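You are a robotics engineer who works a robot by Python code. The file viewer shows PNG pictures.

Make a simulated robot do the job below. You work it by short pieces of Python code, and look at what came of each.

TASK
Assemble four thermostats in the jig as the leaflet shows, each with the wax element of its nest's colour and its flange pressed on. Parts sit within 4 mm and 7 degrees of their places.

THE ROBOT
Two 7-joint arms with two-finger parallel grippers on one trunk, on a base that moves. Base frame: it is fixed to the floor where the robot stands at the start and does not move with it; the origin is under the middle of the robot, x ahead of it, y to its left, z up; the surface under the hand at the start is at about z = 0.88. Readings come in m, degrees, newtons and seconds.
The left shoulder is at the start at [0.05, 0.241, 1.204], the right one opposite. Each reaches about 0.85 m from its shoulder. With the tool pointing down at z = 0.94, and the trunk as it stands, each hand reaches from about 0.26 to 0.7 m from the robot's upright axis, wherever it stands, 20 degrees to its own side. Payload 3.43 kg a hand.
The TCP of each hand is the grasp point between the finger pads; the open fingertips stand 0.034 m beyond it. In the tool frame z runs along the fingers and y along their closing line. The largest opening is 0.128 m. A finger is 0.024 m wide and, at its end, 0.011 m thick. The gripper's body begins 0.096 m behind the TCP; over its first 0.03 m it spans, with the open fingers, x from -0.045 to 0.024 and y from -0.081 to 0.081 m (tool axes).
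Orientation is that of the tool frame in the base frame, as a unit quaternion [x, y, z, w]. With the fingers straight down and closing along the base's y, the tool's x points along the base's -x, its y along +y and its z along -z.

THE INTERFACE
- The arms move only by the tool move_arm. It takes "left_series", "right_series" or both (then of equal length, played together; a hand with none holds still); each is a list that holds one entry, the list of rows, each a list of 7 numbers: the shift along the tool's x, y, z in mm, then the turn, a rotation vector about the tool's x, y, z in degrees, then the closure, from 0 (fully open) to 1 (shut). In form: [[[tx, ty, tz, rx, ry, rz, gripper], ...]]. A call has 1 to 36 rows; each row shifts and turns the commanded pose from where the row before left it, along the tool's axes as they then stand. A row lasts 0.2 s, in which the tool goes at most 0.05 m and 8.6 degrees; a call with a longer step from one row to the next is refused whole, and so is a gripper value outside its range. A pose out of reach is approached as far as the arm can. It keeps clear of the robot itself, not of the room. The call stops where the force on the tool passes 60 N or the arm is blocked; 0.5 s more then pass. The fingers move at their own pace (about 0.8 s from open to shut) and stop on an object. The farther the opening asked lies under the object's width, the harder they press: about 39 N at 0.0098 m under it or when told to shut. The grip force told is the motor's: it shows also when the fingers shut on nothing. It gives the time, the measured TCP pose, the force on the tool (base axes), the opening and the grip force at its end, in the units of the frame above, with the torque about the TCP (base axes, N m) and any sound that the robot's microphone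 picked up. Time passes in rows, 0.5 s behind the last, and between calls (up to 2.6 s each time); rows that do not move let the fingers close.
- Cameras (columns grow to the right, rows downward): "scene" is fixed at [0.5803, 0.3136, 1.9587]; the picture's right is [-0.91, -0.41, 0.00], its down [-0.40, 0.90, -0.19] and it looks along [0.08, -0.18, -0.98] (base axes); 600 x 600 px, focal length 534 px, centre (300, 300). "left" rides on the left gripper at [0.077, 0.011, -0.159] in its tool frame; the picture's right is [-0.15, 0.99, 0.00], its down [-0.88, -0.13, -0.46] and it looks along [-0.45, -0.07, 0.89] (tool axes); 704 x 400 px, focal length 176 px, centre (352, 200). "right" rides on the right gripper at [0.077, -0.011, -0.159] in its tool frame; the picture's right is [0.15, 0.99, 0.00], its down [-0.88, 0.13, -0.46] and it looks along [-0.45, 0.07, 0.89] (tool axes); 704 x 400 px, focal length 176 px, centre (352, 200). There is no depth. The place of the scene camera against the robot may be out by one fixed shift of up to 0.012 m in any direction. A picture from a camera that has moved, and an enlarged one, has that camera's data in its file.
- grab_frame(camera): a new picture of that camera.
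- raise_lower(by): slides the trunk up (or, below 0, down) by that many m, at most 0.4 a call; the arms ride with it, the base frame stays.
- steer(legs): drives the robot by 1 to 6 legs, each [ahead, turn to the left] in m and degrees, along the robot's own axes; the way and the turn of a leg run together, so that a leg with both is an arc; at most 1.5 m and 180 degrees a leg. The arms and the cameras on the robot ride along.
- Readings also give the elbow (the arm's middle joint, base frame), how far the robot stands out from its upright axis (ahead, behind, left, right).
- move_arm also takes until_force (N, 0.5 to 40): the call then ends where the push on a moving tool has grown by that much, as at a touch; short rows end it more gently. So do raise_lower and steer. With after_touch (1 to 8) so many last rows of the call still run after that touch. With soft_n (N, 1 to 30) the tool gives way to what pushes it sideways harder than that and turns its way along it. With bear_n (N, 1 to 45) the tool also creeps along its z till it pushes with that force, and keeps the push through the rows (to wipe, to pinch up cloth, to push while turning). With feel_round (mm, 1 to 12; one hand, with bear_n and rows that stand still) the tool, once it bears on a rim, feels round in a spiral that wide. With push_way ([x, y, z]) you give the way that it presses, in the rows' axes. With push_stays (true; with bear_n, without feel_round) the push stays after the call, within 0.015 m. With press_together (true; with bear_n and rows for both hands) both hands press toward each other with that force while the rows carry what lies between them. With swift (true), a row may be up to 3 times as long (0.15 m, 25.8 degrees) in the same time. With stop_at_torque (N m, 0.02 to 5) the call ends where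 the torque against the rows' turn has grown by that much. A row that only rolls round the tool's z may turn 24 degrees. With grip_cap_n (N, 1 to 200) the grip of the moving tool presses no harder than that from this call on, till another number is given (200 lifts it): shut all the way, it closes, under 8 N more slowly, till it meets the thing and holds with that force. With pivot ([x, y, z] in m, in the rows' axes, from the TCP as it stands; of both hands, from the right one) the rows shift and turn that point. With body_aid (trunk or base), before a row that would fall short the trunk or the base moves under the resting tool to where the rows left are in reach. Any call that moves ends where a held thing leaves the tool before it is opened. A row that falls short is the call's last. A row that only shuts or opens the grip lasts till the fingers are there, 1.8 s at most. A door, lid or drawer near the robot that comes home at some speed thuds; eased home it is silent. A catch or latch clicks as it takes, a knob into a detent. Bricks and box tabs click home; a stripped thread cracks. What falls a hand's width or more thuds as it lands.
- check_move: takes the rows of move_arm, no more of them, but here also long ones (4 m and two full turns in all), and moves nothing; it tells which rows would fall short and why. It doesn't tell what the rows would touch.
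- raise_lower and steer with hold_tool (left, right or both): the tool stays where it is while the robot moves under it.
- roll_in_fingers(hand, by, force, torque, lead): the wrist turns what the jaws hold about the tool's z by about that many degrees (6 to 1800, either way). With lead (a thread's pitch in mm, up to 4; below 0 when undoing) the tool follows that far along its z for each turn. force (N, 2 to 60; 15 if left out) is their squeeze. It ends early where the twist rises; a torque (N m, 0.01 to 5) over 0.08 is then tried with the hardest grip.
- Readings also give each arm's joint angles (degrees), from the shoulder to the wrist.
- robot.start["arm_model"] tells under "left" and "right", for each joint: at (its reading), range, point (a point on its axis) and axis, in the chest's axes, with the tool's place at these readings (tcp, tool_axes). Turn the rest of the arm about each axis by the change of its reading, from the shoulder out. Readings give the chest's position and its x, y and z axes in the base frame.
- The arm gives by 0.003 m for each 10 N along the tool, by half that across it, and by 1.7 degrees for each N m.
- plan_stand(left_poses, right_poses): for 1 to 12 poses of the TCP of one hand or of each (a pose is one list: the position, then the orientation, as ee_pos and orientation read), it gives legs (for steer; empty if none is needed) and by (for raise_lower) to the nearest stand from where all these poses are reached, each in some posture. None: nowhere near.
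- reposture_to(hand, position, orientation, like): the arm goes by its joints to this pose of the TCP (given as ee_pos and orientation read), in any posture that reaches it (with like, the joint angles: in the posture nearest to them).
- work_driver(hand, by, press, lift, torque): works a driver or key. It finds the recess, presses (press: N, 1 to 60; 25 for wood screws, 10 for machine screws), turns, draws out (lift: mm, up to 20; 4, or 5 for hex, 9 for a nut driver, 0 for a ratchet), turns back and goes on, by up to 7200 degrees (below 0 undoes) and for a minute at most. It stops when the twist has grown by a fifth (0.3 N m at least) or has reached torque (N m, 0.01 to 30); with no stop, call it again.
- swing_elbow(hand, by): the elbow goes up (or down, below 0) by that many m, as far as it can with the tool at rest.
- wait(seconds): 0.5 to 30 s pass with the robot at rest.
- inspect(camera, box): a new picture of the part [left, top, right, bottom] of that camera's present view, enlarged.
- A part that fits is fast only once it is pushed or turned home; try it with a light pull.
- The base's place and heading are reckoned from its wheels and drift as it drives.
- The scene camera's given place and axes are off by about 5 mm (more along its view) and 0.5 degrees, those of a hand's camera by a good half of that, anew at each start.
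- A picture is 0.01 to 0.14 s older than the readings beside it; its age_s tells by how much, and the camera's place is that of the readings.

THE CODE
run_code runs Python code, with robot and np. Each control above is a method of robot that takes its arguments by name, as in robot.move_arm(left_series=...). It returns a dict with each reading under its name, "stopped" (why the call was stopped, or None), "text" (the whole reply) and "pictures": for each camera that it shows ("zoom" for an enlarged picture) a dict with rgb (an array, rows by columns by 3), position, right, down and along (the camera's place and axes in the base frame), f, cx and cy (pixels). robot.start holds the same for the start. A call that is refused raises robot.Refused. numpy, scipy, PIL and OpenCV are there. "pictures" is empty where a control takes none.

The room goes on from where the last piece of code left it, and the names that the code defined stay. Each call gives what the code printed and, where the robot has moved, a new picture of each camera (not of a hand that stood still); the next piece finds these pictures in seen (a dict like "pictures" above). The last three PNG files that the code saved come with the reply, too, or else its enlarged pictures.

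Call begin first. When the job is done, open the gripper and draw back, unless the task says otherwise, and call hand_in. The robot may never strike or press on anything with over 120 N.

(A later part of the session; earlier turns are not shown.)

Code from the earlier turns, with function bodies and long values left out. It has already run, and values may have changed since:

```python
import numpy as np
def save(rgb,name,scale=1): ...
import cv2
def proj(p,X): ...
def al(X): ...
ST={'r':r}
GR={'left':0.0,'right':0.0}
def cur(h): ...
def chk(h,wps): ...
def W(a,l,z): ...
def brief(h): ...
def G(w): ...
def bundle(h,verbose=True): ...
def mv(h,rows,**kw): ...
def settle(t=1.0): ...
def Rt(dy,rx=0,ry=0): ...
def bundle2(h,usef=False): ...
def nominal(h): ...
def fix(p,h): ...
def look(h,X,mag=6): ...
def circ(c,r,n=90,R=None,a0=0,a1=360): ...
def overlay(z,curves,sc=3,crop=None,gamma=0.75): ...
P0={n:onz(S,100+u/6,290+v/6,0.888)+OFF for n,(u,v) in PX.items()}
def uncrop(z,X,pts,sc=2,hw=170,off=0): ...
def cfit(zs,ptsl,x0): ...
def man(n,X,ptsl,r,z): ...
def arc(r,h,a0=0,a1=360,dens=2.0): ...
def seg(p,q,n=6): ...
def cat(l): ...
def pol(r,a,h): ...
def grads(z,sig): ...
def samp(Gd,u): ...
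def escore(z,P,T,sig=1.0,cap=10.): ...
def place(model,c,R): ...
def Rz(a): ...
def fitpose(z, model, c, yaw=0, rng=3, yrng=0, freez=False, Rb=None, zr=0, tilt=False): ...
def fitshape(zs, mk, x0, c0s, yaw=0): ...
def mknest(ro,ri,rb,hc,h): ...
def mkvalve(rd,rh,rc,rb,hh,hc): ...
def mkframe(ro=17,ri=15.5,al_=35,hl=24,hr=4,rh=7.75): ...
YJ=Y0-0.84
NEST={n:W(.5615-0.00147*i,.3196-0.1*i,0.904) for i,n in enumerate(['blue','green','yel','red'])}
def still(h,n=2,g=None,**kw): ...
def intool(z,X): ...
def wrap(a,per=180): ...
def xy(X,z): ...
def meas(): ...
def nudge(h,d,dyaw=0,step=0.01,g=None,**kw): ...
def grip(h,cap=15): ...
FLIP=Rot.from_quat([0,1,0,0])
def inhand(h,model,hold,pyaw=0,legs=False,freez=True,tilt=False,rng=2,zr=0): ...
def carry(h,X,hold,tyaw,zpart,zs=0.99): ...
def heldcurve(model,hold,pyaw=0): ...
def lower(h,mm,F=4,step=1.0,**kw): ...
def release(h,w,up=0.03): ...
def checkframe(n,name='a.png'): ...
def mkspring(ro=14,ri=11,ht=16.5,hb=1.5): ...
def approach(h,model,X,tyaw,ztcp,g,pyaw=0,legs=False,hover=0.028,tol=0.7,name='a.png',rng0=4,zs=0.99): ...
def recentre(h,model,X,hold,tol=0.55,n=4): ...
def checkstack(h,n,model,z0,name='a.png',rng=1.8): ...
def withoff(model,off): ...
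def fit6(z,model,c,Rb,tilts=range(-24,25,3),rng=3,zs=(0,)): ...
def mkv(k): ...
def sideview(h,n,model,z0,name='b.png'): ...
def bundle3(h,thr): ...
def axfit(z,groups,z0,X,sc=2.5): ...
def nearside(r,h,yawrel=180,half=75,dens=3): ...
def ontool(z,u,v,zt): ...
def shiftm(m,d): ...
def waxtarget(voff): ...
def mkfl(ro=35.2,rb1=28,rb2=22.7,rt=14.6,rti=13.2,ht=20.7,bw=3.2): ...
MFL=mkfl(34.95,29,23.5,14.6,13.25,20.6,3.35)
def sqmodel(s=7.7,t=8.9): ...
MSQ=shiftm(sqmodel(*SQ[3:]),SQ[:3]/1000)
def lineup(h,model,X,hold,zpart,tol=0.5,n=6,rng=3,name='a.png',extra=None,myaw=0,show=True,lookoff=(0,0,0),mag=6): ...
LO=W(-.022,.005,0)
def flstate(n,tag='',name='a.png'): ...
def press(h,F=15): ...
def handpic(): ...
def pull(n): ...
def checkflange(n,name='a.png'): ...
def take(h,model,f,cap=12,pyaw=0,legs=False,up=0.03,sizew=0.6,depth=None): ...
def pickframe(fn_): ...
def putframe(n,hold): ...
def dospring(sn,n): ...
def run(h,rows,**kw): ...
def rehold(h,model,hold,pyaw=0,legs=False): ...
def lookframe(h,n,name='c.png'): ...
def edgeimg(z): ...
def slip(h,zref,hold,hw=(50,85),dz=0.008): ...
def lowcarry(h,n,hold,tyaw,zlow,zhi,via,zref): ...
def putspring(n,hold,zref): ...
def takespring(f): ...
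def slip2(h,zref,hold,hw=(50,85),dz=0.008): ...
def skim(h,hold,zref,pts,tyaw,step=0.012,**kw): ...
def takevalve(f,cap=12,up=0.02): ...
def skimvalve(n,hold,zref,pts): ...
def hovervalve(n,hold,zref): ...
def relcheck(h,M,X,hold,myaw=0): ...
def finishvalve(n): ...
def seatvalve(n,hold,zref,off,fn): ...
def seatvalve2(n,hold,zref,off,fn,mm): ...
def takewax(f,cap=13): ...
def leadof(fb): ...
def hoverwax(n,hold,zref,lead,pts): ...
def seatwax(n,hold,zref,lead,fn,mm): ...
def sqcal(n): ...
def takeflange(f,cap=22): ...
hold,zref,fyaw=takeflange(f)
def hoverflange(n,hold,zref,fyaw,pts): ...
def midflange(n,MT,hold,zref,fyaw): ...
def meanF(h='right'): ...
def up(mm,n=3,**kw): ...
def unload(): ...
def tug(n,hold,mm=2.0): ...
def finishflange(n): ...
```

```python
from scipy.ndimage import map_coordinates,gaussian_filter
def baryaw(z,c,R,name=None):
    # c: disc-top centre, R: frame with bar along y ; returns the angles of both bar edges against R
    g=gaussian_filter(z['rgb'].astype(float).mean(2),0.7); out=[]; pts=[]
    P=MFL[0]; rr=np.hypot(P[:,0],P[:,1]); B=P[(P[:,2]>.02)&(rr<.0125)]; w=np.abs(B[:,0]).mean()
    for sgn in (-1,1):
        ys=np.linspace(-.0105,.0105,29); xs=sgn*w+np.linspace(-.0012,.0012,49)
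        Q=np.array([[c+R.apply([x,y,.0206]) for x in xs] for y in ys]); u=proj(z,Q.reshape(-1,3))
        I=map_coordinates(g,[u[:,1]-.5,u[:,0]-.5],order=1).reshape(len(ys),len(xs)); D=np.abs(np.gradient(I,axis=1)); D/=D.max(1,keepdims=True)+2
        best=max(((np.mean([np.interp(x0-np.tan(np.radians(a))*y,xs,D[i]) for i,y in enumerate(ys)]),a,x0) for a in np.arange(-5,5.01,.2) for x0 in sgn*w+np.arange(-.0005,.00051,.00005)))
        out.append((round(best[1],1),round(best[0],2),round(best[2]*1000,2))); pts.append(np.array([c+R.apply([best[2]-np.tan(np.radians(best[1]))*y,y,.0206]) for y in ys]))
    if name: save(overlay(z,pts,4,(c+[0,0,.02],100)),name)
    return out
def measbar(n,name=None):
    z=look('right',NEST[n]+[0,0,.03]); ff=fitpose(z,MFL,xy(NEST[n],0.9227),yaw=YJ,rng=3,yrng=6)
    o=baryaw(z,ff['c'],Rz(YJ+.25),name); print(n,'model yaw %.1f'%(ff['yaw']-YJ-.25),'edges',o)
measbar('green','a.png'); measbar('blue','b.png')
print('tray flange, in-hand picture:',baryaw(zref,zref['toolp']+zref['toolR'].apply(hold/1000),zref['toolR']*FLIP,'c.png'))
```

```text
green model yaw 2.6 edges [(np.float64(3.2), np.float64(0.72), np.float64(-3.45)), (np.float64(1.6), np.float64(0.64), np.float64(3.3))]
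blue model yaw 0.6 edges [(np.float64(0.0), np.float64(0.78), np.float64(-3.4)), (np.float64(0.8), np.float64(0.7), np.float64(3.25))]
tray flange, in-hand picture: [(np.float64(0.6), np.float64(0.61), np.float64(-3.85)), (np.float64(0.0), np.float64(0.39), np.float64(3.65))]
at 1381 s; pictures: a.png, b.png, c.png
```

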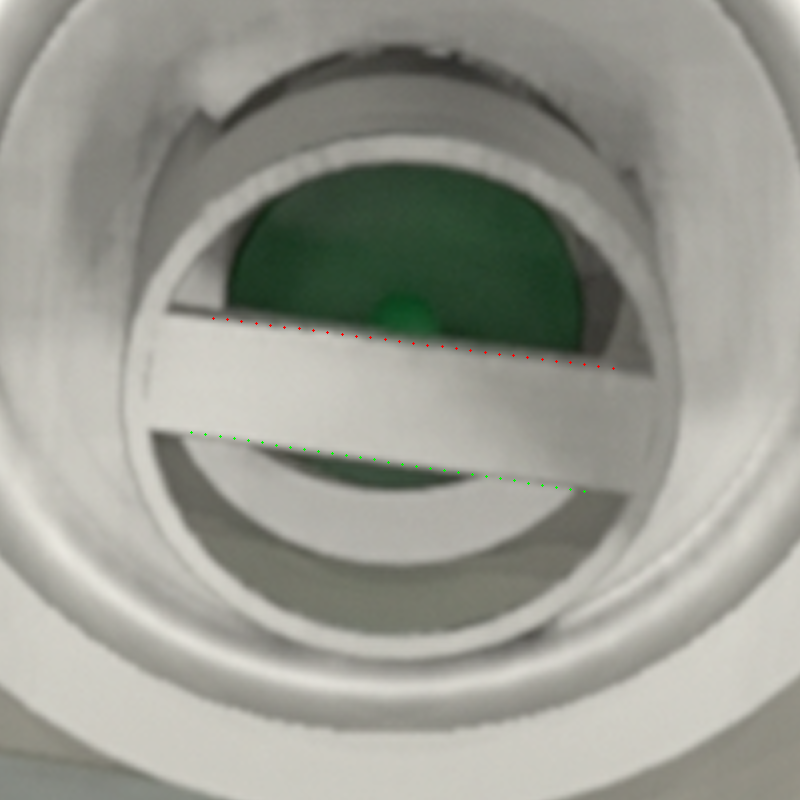

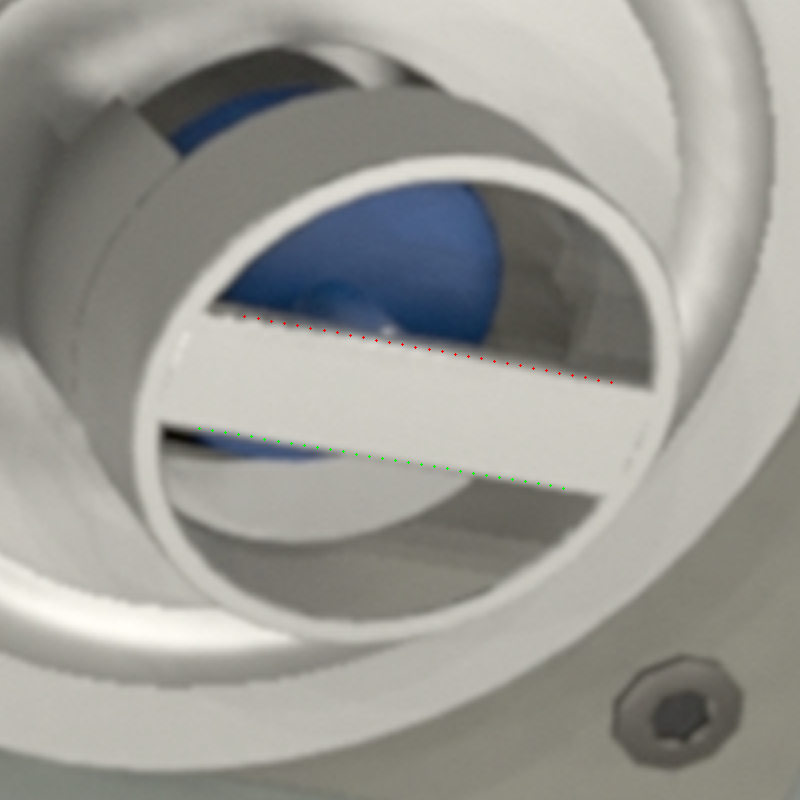

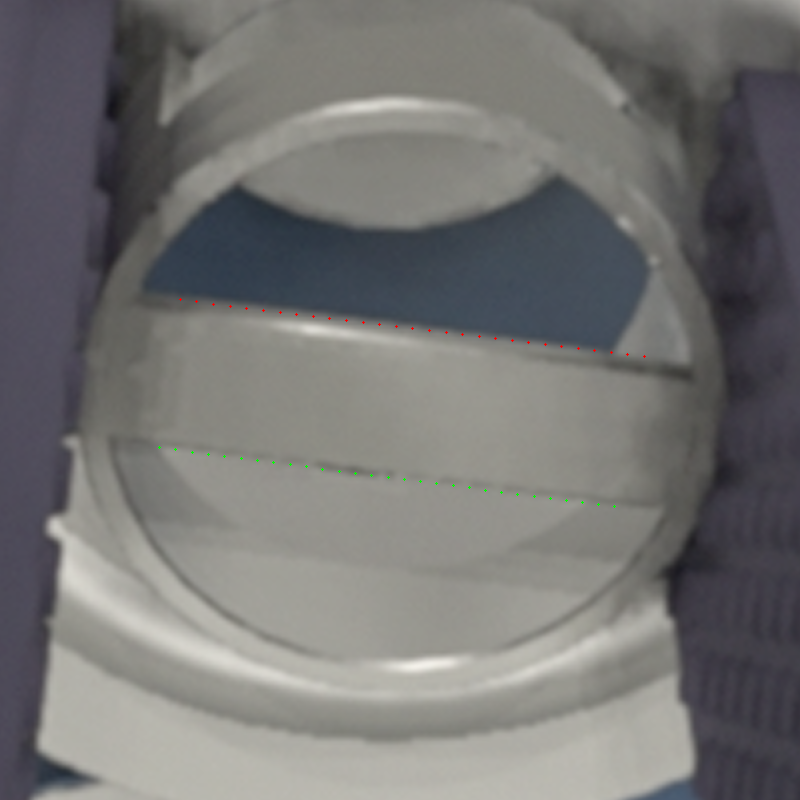

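```python
X=xy(P0['fl2'],.8905); print(chk('right',[(xy(cur('right')[0],1.03),cur('right')[1]),(xy(X,1.03),YJ),(xy(X,.924),YJ)]))
f=approach('right',MFL,X,YJ,0.931,G(.040),pyaw=YJ,hover=.027,tol=.8,zs=1.03)
print(brief('right')); print(baryaw(f['z'],f['c'],Rz(YJ)))
```

```text
every row is in reach
part [ 0.6933 -0.2366  0.8905] yaw -0.8 s 0.84 err [-1.25 -0.09  1.23] eyaw 0.1 tilt 0.36
part [ 0.694  -0.2367  0.8905] yaw -0.8 s 0.81 err [-0.63  0.04 -1.65] eyaw 0.1 tilt 0.38
part [ 0.6918 -0.2365  0.8905] yaw -0.8 s 0.79 err [-0.3   0.74  0.67] eyaw -0.0 tilt 0.50
part [ 0.6918 -0.2364  0.8905] yaw -0.8 s 0.78 err [-0.36  0.7   0.96] eyaw -0.0 tilt 0.49
right: al=[ 0.6926 -0.237   0.9294] yaw=-0.97 tilt=0.32 F=[-0.4, 0.5, -0.3] T=[0.01, 0.0, 0.03] open=0.0398 gf=0.1 stop=None
[(np.float64(-1.8), np.float64(0.65), np.float64(-3.5)), (np.float64(0.8), np.float64(0.61), np.float64(3.4))]
at 1394 s; pictures: scene, right, a.png
```

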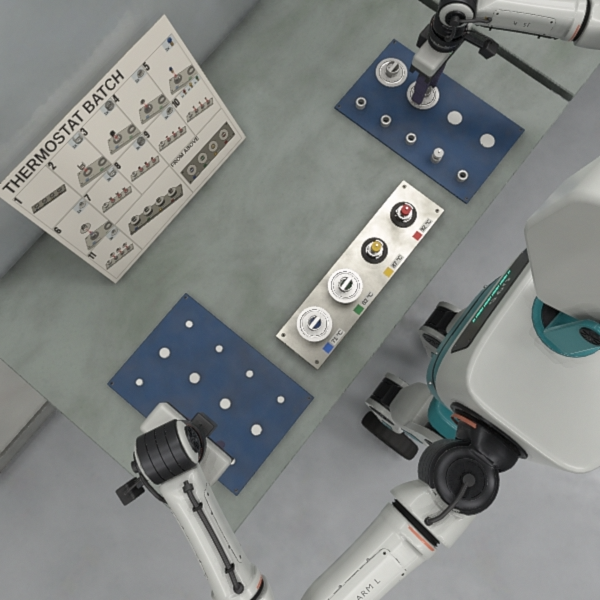

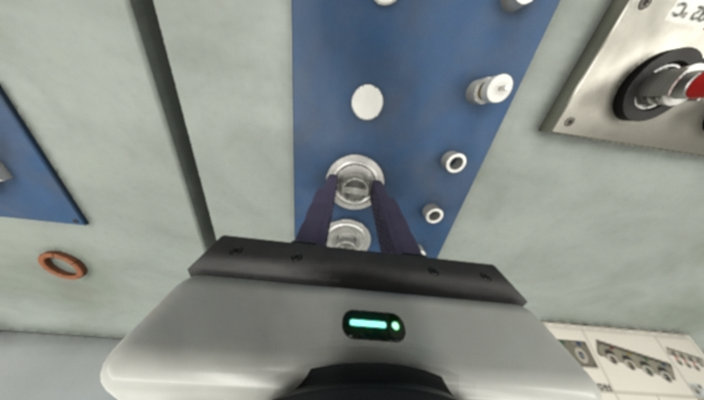

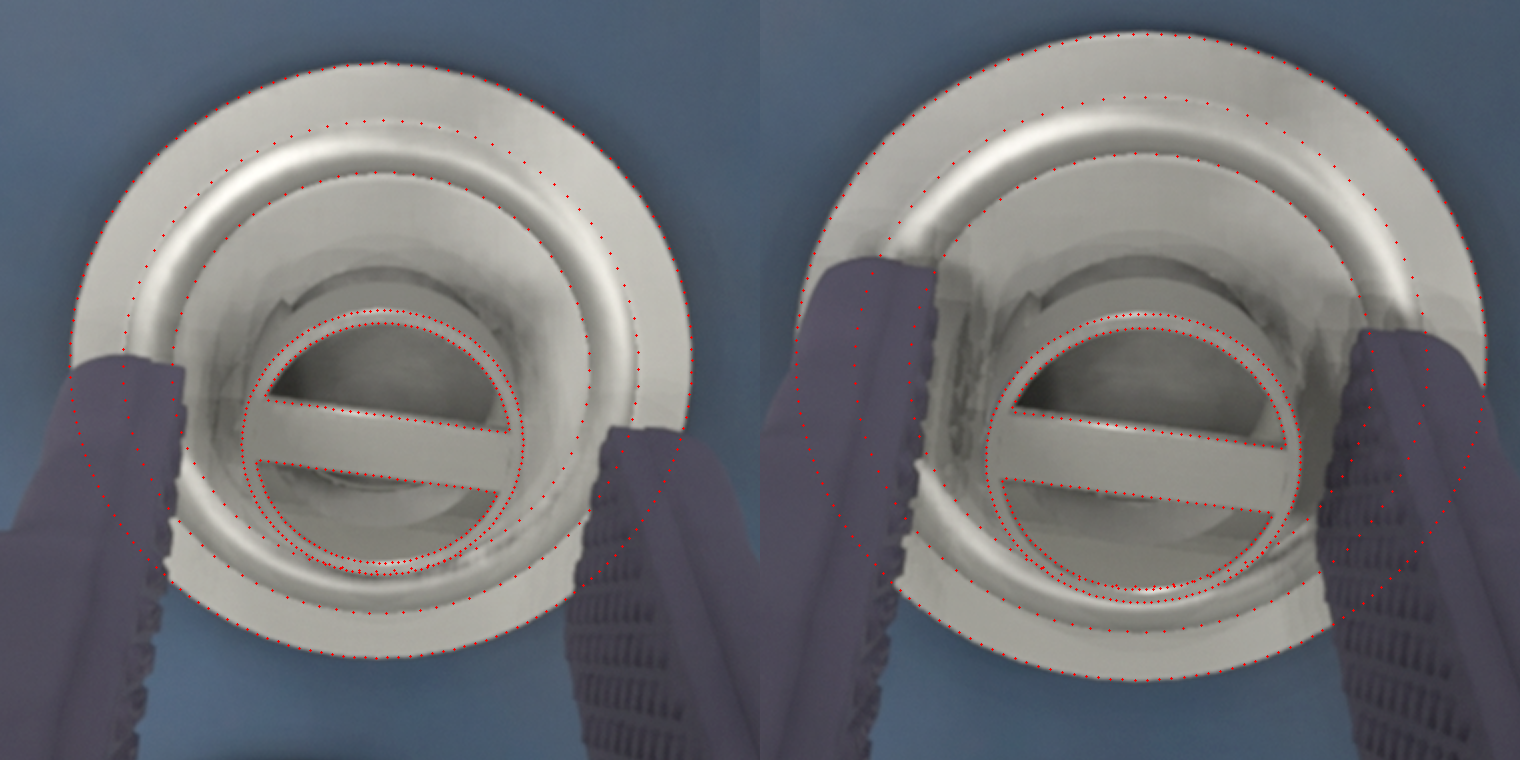

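```python
hold,zref,fyaw=takeflange(f)
print(baryaw(zref,zref['toolp']+zref['toolR'].apply(hold/1000),zref['toolR']*FLIP,'c.png'))
```

```text
right: al=[ 0.6943 -0.2361  0.9254] yaw=-0.97 tilt=0.32 F=[-0.3, 0.4, -0.4] T=[-0.01, -0.03, 0.0] open=0.0398 gf=0.0 stop=stopped in row 13 (right hand): the force on the tool changed by as much as was asked; the commanded pose now lies on the row's line, as far along as the tool got | right joints allow a turn about the tool's z of: [320.0, -20.0] / stopped in row 13 (right hand): the force on the tool changed by as much as was asked; the commanded pose now lies on the row's line, as far along as the tool got
  then [ 0.6944 -0.2361  0.9255] [-0.5, -0.2, 0.2]
pre [ 0.0567 -0.3003 34.083 ] yaw -0.024870117049587748 0.7864345679941758
right: al=[ 0.6944 -0.2359  0.9254] yaw=-0.97 tilt=0.32 F=[-0.2, -0.7, 0.1] T=[0.01, -0.02, 0.01] open=0.0286 gf=19.0 stop=None | right joints allow a turn about the tool's z of: [320.0, -20.0]
right: al=[ 0.6927 -0.2347  0.9586] yaw=-0.97 tilt=0.32 F=[0.8, 0.3, -0.2] T=[0.02, -0.01, 0.01] open=0.0285 gf=22.5 stop=None
in hand [ 0.08 -0.46 34.5 ] yaw 0.2 tilt [ 0.2 -0.5] s 0.67
depth cam 34.08 tcp 35.00 size 34.50
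in hand [ 0.42 -0.53 33.9 ] yaw -1.7 tilt [0. 0.] s 0.65
in hand [ 0.43 -0.54 33.9 ] yaw -1.4 tilt [0. 0.] s 0.65
[(np.float64(-3.4), np.float64(0.6), np.float64(-3.55)), (np.float64(-0.4), np.float64(0.59), np.float64(3.35))]
at 1403 s; pictures: scene, right, b.png, c.png
```

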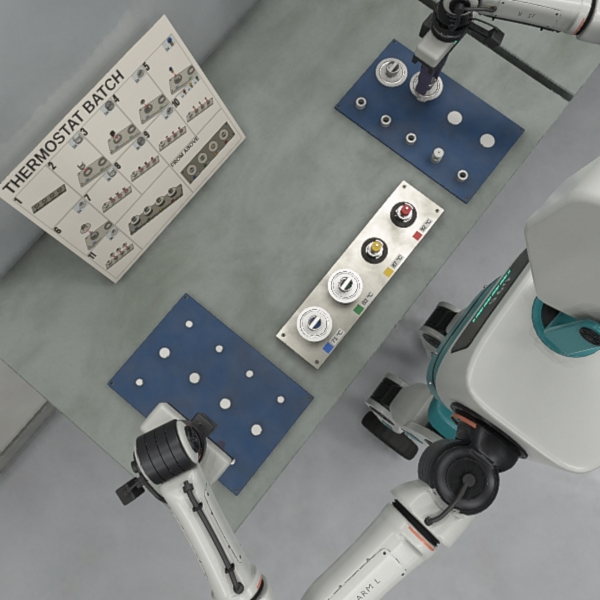

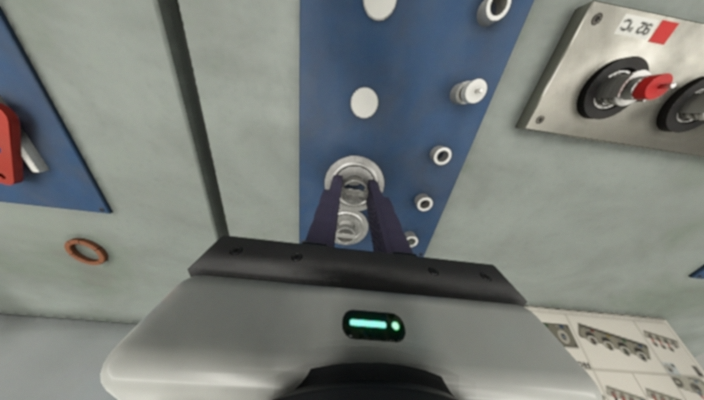

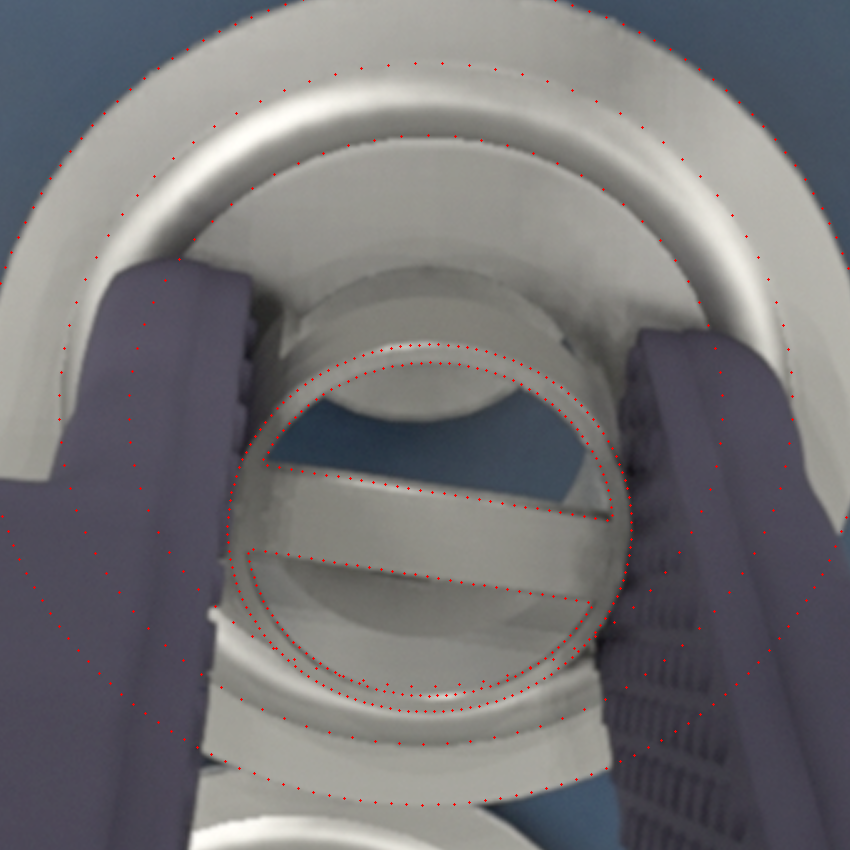

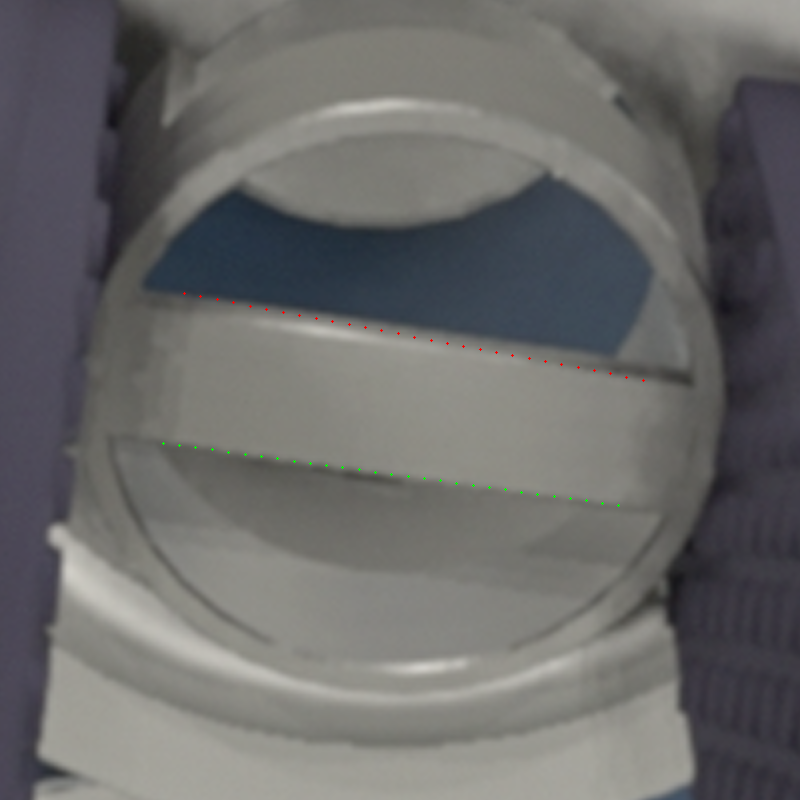

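```python
fyaw=-0.3; hold=np.array([0.28,-.54,34.15])
MT,fn=hoverflange('yel',hold,zref,fyaw,[(0.69,-0.234,0.945),(0.67,-0.07,0.945)])
assert np.linalg.norm(fn['e'][:2])<0.0012
fn=midflange('yel',MT,hold,zref,fyaw)
```

```text
slip px -0.11 -0.00 match 0.81 open 0.0285 gf 23.0 [ 0.691  -0.2355  0.9804]
slip px -0.31 0.21 match 0.67 open 0.0285 gf 23.0 [ 0.671  -0.069   0.9773]
slip px -0.30 0.25 match 0.66 open 0.0285 gf 23.1 [0.6591 0.1181 0.9704]
slip px -0.21 0.20 match 0.69 open 0.0285 gf 23.4 [0.6548 0.1209 0.988 ]
yel square-based minus ring [-0.01 -0.09  0.  ] s 1.26 1.03
frame [0.32 0.56] yaw 0.6 stored [0.1  0.68]
slip px 0.10 0.61 match 0.67 open 0.0285 gf 22.8 [0.562  0.1207 0.987 ]
target [0.5605 0.1196 0.904 ] s 0.90 err [-0.61  0.18 -2.87] yaw -0.10 tilt 0.36 [0.1, 0.1, -1.3]
target [0.5614 0.12   0.904 ] s 0.92 err [-0.02 -0.55 -0.22] yaw -0.13 tilt 0.29 [0.3, -0.1, 0.7]
right: al=[0.5619 0.1215 0.9628] yaw=-0.05 tilt=0.32 F=[-0.4, 0.0, 0.2] T=[0.01, 0.01, 0.01] open=0.0285 gf=22.8 stop=None | right joints allow a turn about the tool's z of: [260.0, -80.0]
  then [0.5619 0.1214 0.9627] [0.4, -0.1, -0.4]
slip px -0.22 0.28 match 0.60 open 0.0285 gf 22.9 [0.5619 0.1214 0.9627]
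target [0.5617 0.1209 0.904 ] s 0.92 err [0.24 0.3  1.08] yaw -0.14 tilt 0.28 [-0.2, -0.3, -0.7]
at 1425 s; pictures: scene, right, c.png, b.png
```

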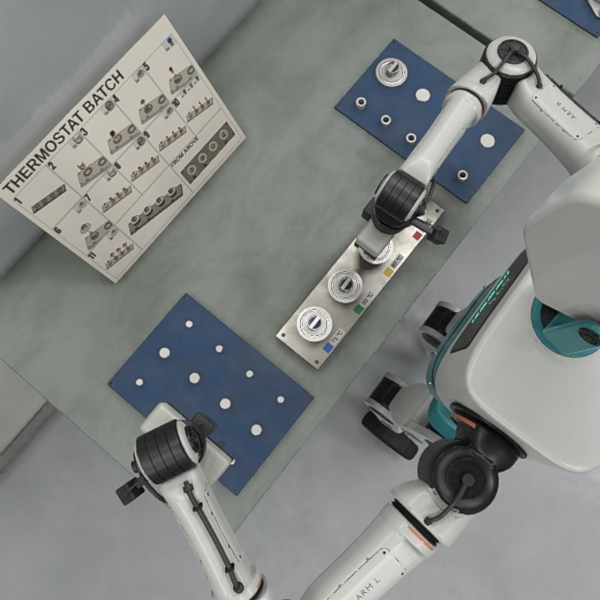

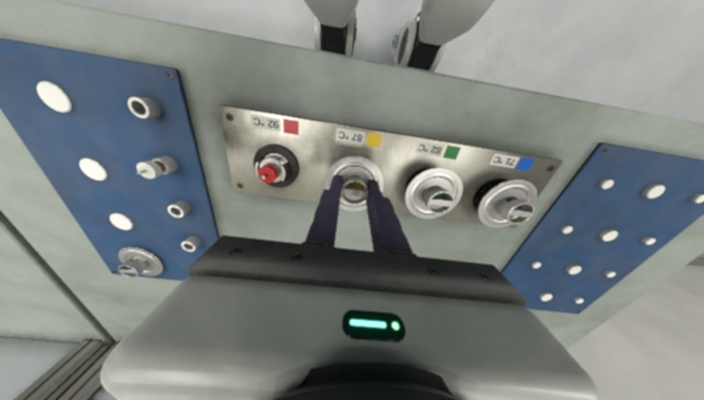

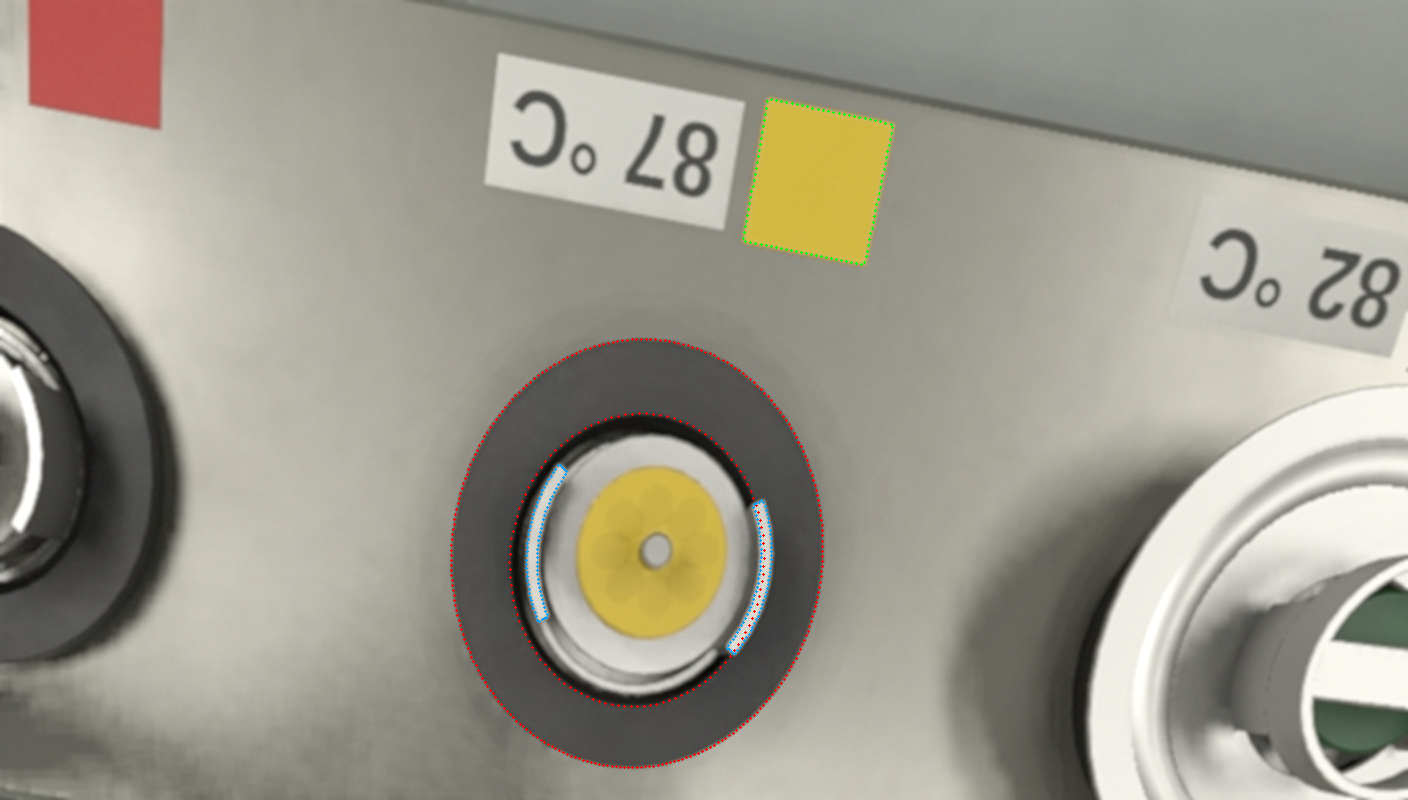

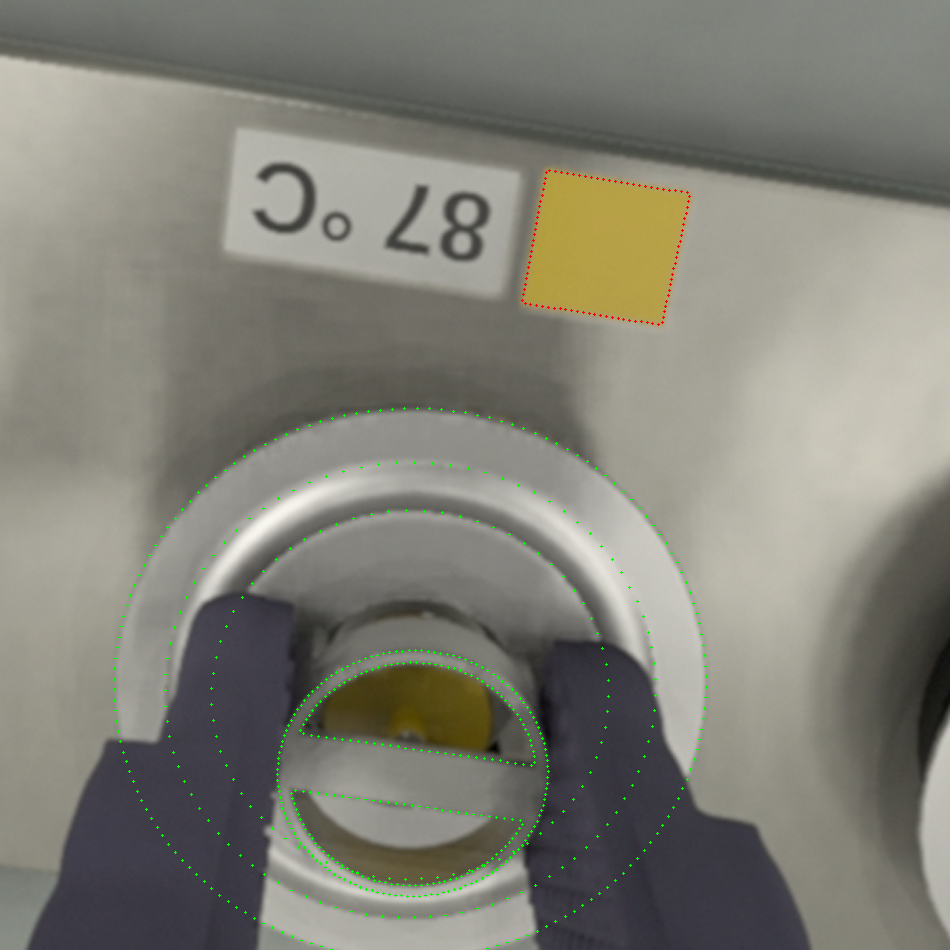

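```python
def seatflange(n):
    r=lower('right',10,F=3,step=.5)
    z=look('right',NEST[n]+LO,4); fq=fitpose(z,MSQ,NEST[n],yaw=YJ+.2,rng=3); fh=inhand('right',MFL,hold,fyaw,False,False,True)
    zf=(fh['c'][2]+cur('right')[0][2]-hold[2]/1000)/2
    print('flange z %.4f'%zf,'off nest',(al(fh['c']-fq['c'])*1000)[:2].round(2))
    save(overlay(fh['z'],[fh['P']],2,(fh['c'],200)),'b.png')
    if zf<.9240 and np.abs(fh['tilt']).max()<2: press('right',15)
    else: print('NOT AT SEAT')
seatflange('yel')
```

```text
right: al=[0.561  0.1211 0.9561] yaw=-0.16 tilt=0.36 F=[-0.5, -0.7, 0.0] T=[0.02, -0.02, 0.0] open=0.0285 gf=22.9 stop=stopped in row 15 (right hand): the force on the tool changed by as much as was asked; the commanded pose now lies on the row's line, as far along as the tool got | right joints allow a turn about the tool's z of: [260.0, -80.0] / stopped in row 15 (right hand): the force on the tool changed by as much as was asked; the commanded pose now lies on the row's line, as far along as the tool got
  then [0.561  0.1211 0.9561] [-0.4, 0.0, -0.5]
in hand [ 0.08 -0.53 34.15] yaw -0.3 tilt [ 0.1 -0. ] s 0.74
flange z 0.9221 off nest [-0.27  0.5 ]
press right: al=[0.5607 0.1213 0.9558] yaw=-0.05 tilt=0.32 F=[-1.4, -1.6, 13.3] T=[-0.01, 0.09, 0.01] open=0.0285 gf=23.0 stop=None | right joints allow a turn about the tool's z of: [260.0, -80.0] / heard: snap
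  then [0.5607 0.1213 0.9558] [-1.3, -2.9, 14.0]
at 1432 s; pictures: scene, right, b.png
```

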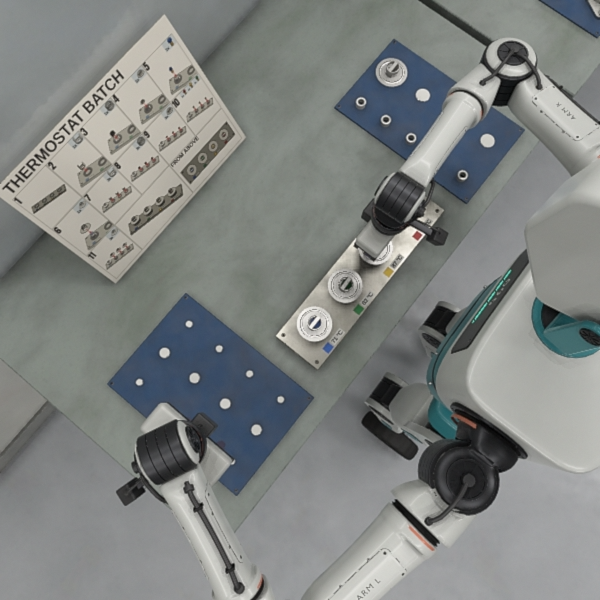

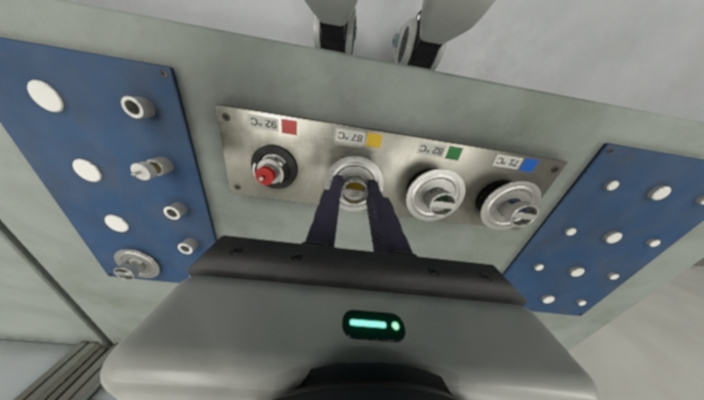

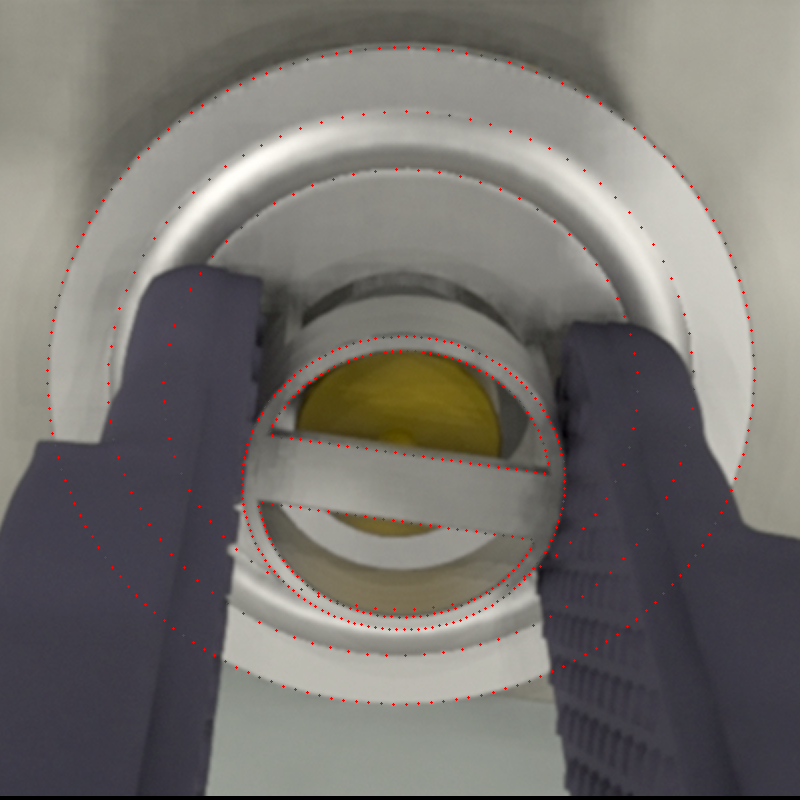

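```python
unload(); tug('yel',hold,3.0)
```

```text
F [-1.64 -2.02 13.74] z 0.9558
F [-1.05 -1.24  8.8 ] z 0.9558
F [1.05 0.53 2.36] z 0.9569
F [0.7  0.03 3.06] z 0.9569
TCP rose 2.3 (cam 1.6) mm F [-1.09 -0.69 -1.16] wax pin shift px (np.int64(0), np.int64(0), 0.99)
at 1439 s; pictures: scene, a.png
```

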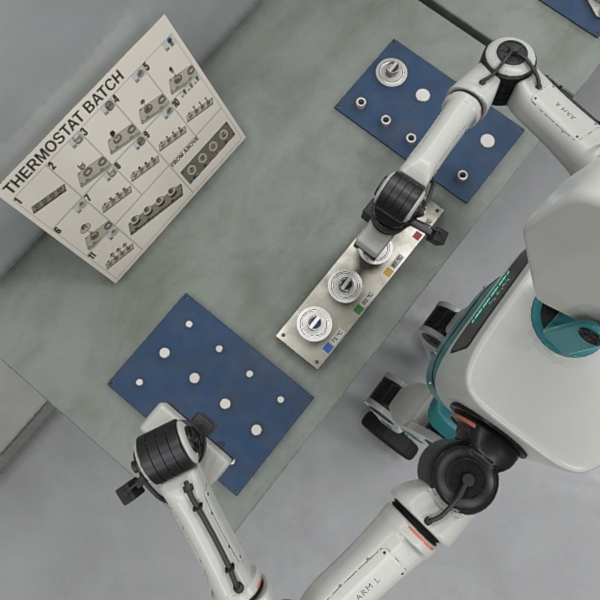

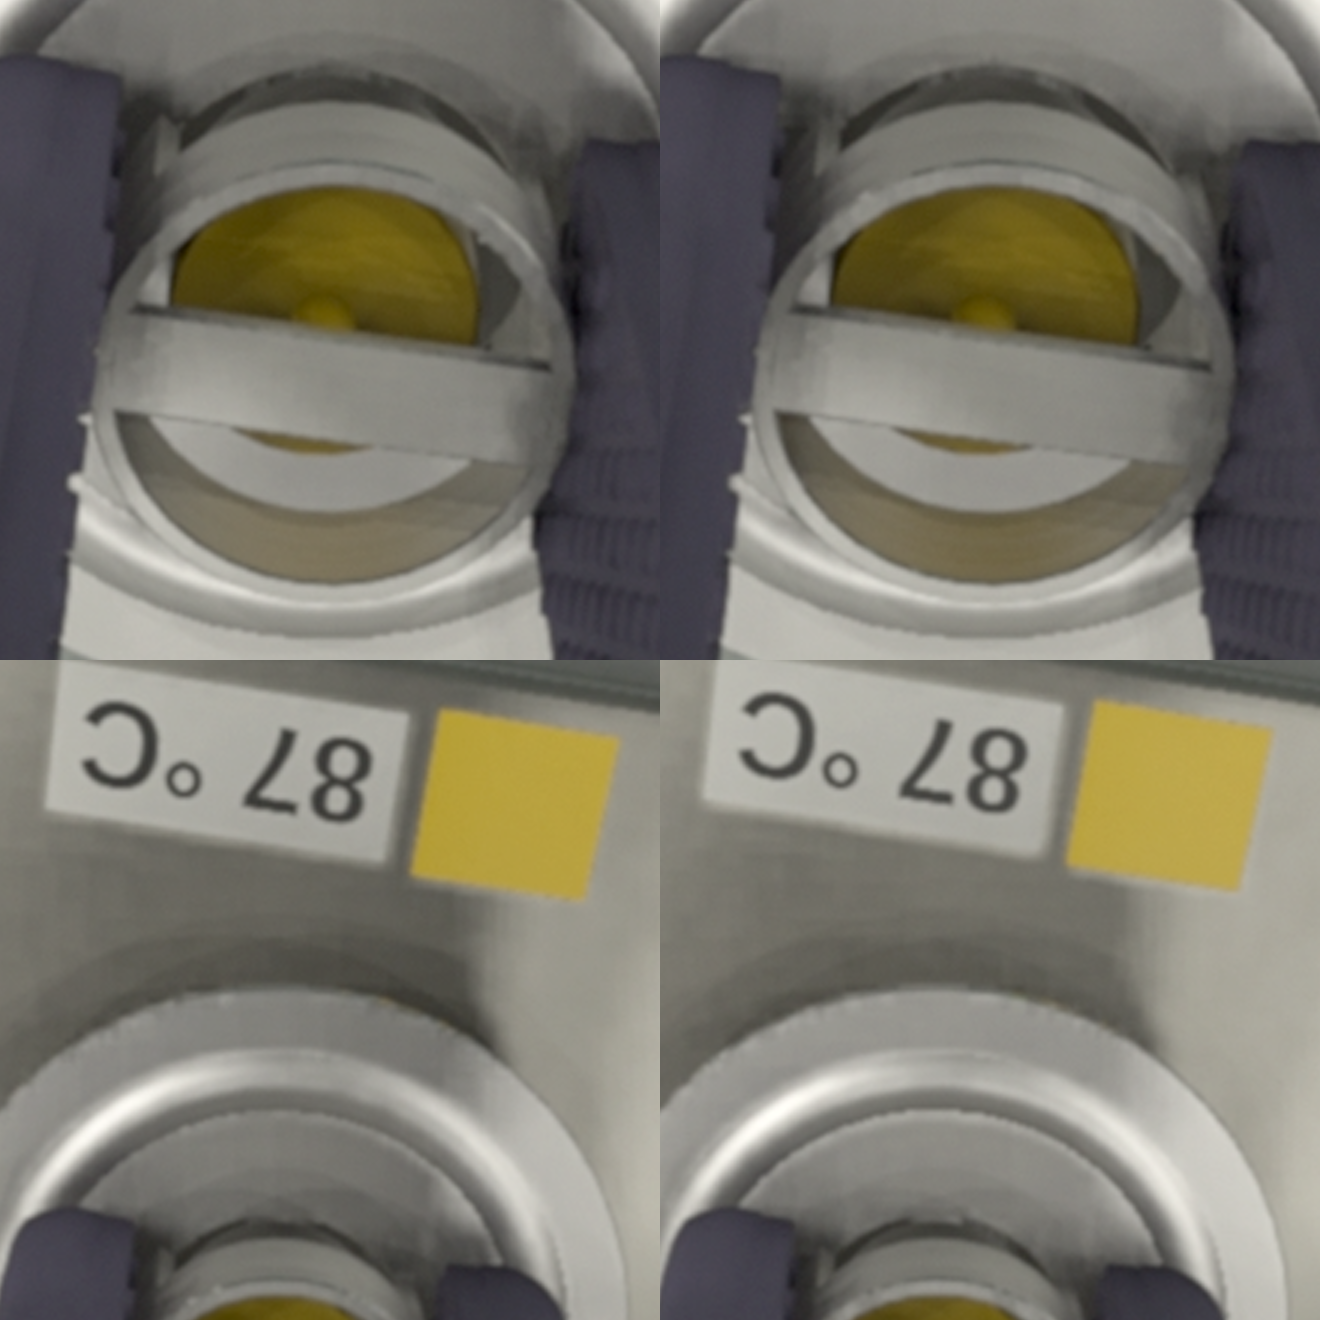

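```python
finishflange('yel'); measbar('yel')
X=xy(P0['fl1'],.8905); print(chk('right',[(xy(cur('right')[0],1.03),cur('right')[1]),(xy(X,1.03),YJ),(xy(X,.924),YJ)]))
```

```text
right: al=[0.5617 0.1196 0.956 ] yaw=-0.05 tilt=0.36 F=[-0.3, 0.0, 0.1] T=[0.01, -0.01, 0.05] open=0.0285 gf=23.2 stop=stopped in row 8 (right hand): the force on the tool changed by as much as was asked; the commanded pose now lies on the row's line, as far along as the tool got | right joints allow a turn about the tool's z of: [260.0, -80.0] / stopped in row 8 (right hand): the force on the tool changed by as much as was asked; the commanded pose now lies on the row's line, as far along as the tool got
  then [0.5617 0.1196 0.956 ] [-0.1, -0.3, -0.2]
right: al=[0.5623 0.1216 0.9556] yaw=-0.05 tilt=0.36 F=[0.3, 0.0, 0.0] T=[0.01, 0.02, -0.01] open=0.0438 gf=0.0 stop=None | right joints allow a turn about the tool's z of: [260.0, -80.0]
yel flange off [-0.04  0.81] yaw off -0.1 tilt [-0.5  0.1] z by size 0.9217
yel model yaw -0.1 edges [(np.float64(0.0), np.float64(0.71), np.float64(-3.35)), (np.float64(-1.2), np.float64(0.62), np.float64(3.3))]
every row is in reach
at 1446 s; pictures: scene, right, a.png
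```

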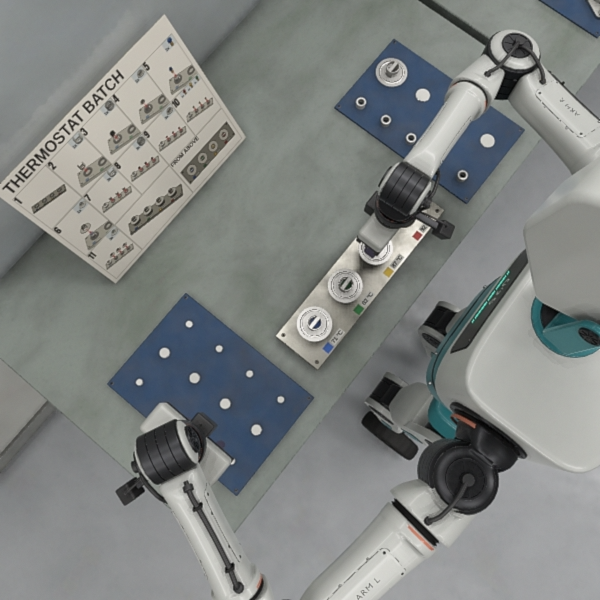

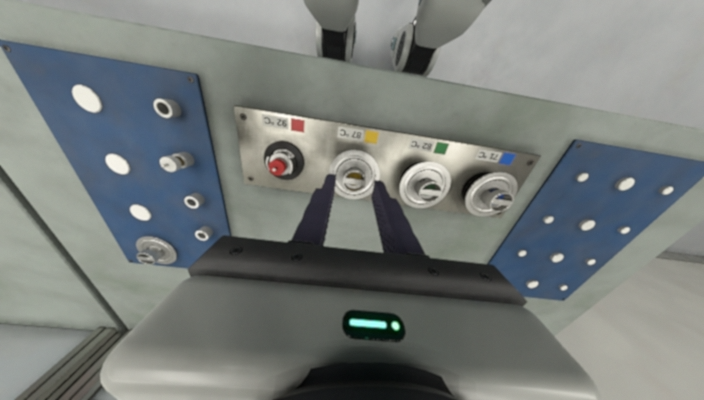

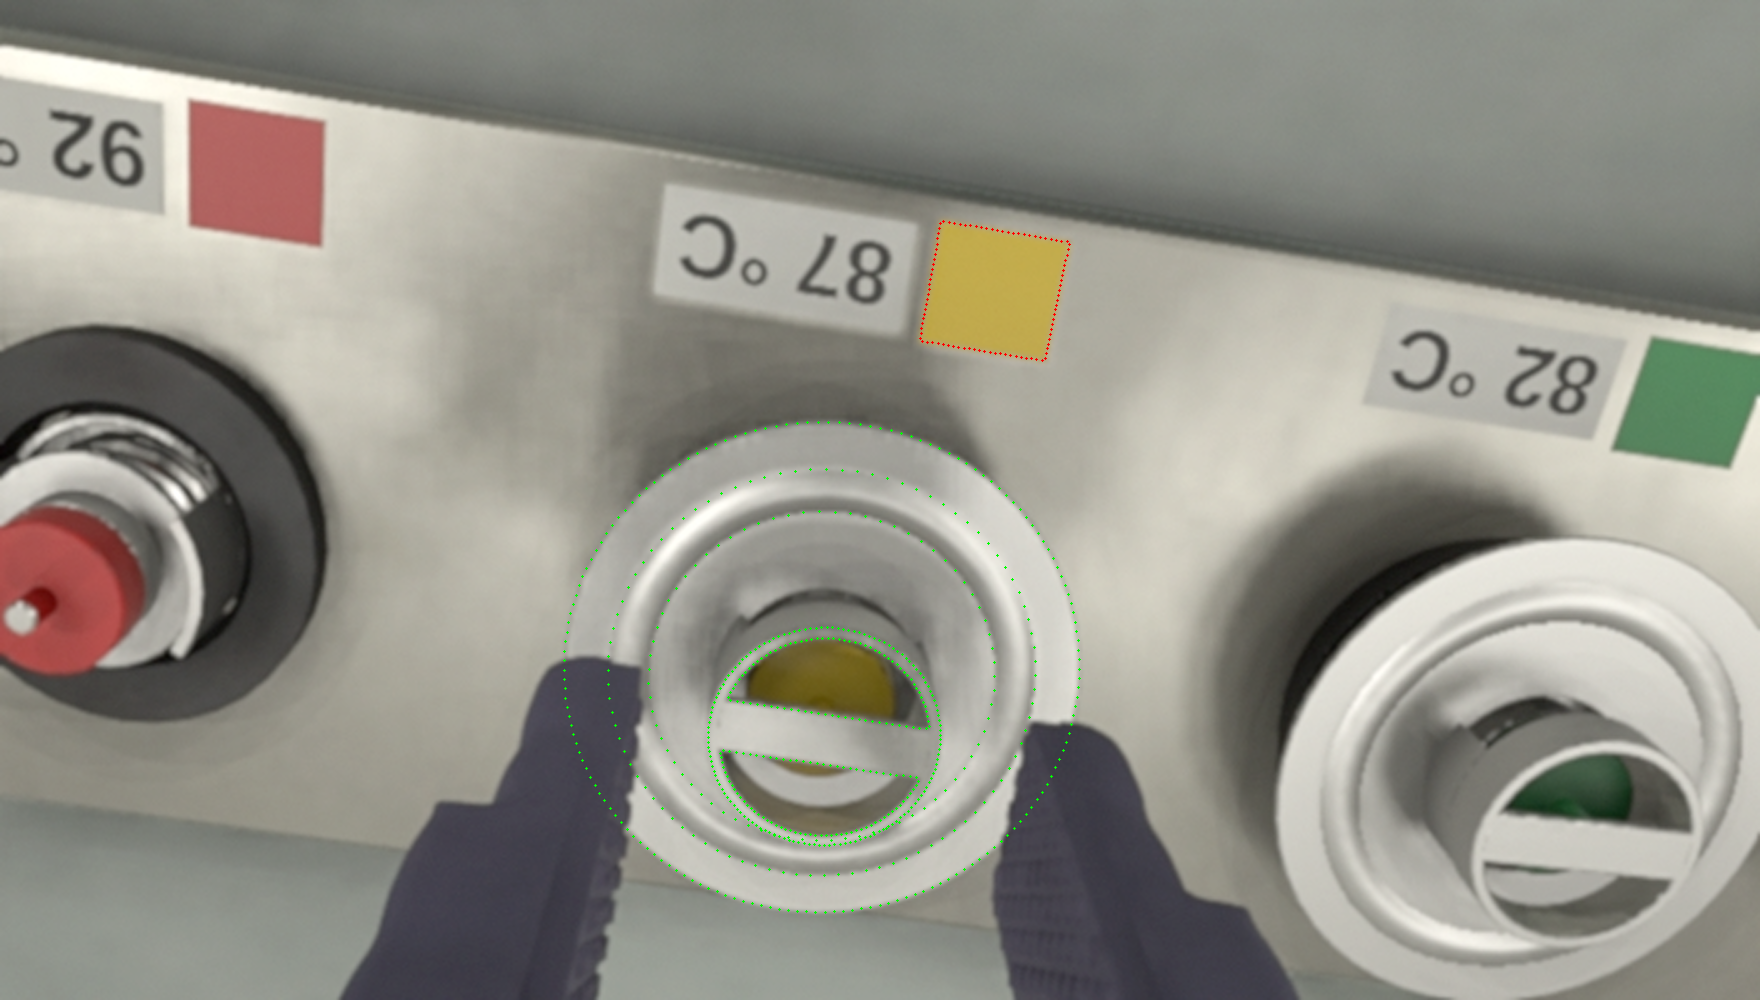

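```python
f=approach('right',MFL,X,YJ,0.931,G(.040),pyaw=YJ,hover=.027,tol=.8,zs=1.03)
print(brief('right')); print(baryaw(f['z'],f['c'],Rz(YJ))); print(ST['r']['right_joint angles'])
```

```text
part [ 0.7793 -0.238   0.8905] yaw -0.8 s 0.83 err [-2.76  0.67  0.87] eyaw -0.2 tilt 0.08
part [ 0.78   -0.2377  0.8905] yaw -0.8 s 0.83 err [-0.66  0.54 -0.34] eyaw -0.3 tilt 0.09
part [ 0.7789 -0.2361  0.8905] yaw -0.8 s 0.76 err [ 0.6   0.25 -0.89] eyaw -0.3 tilt 0.07
right: al=[ 0.78   -0.2372  0.9306] yaw=-0.61 tilt=0.11 F=[-0.6, 0.1, -0.5] T=[0.05, 0.01, -0.01] open=0.0397 gf=0.0 stop=None
[(np.float64(-2.0), np.float64(0.63), np.float64(-3.5)), (np.float64(0.6), np.float64(0.63), np.float64(3.45))]
[80.1, 48.6, -79.7, 64.7, -97.1, 89.8, -163.4]
at 1457 s; pictures: scene, right, a.png
```

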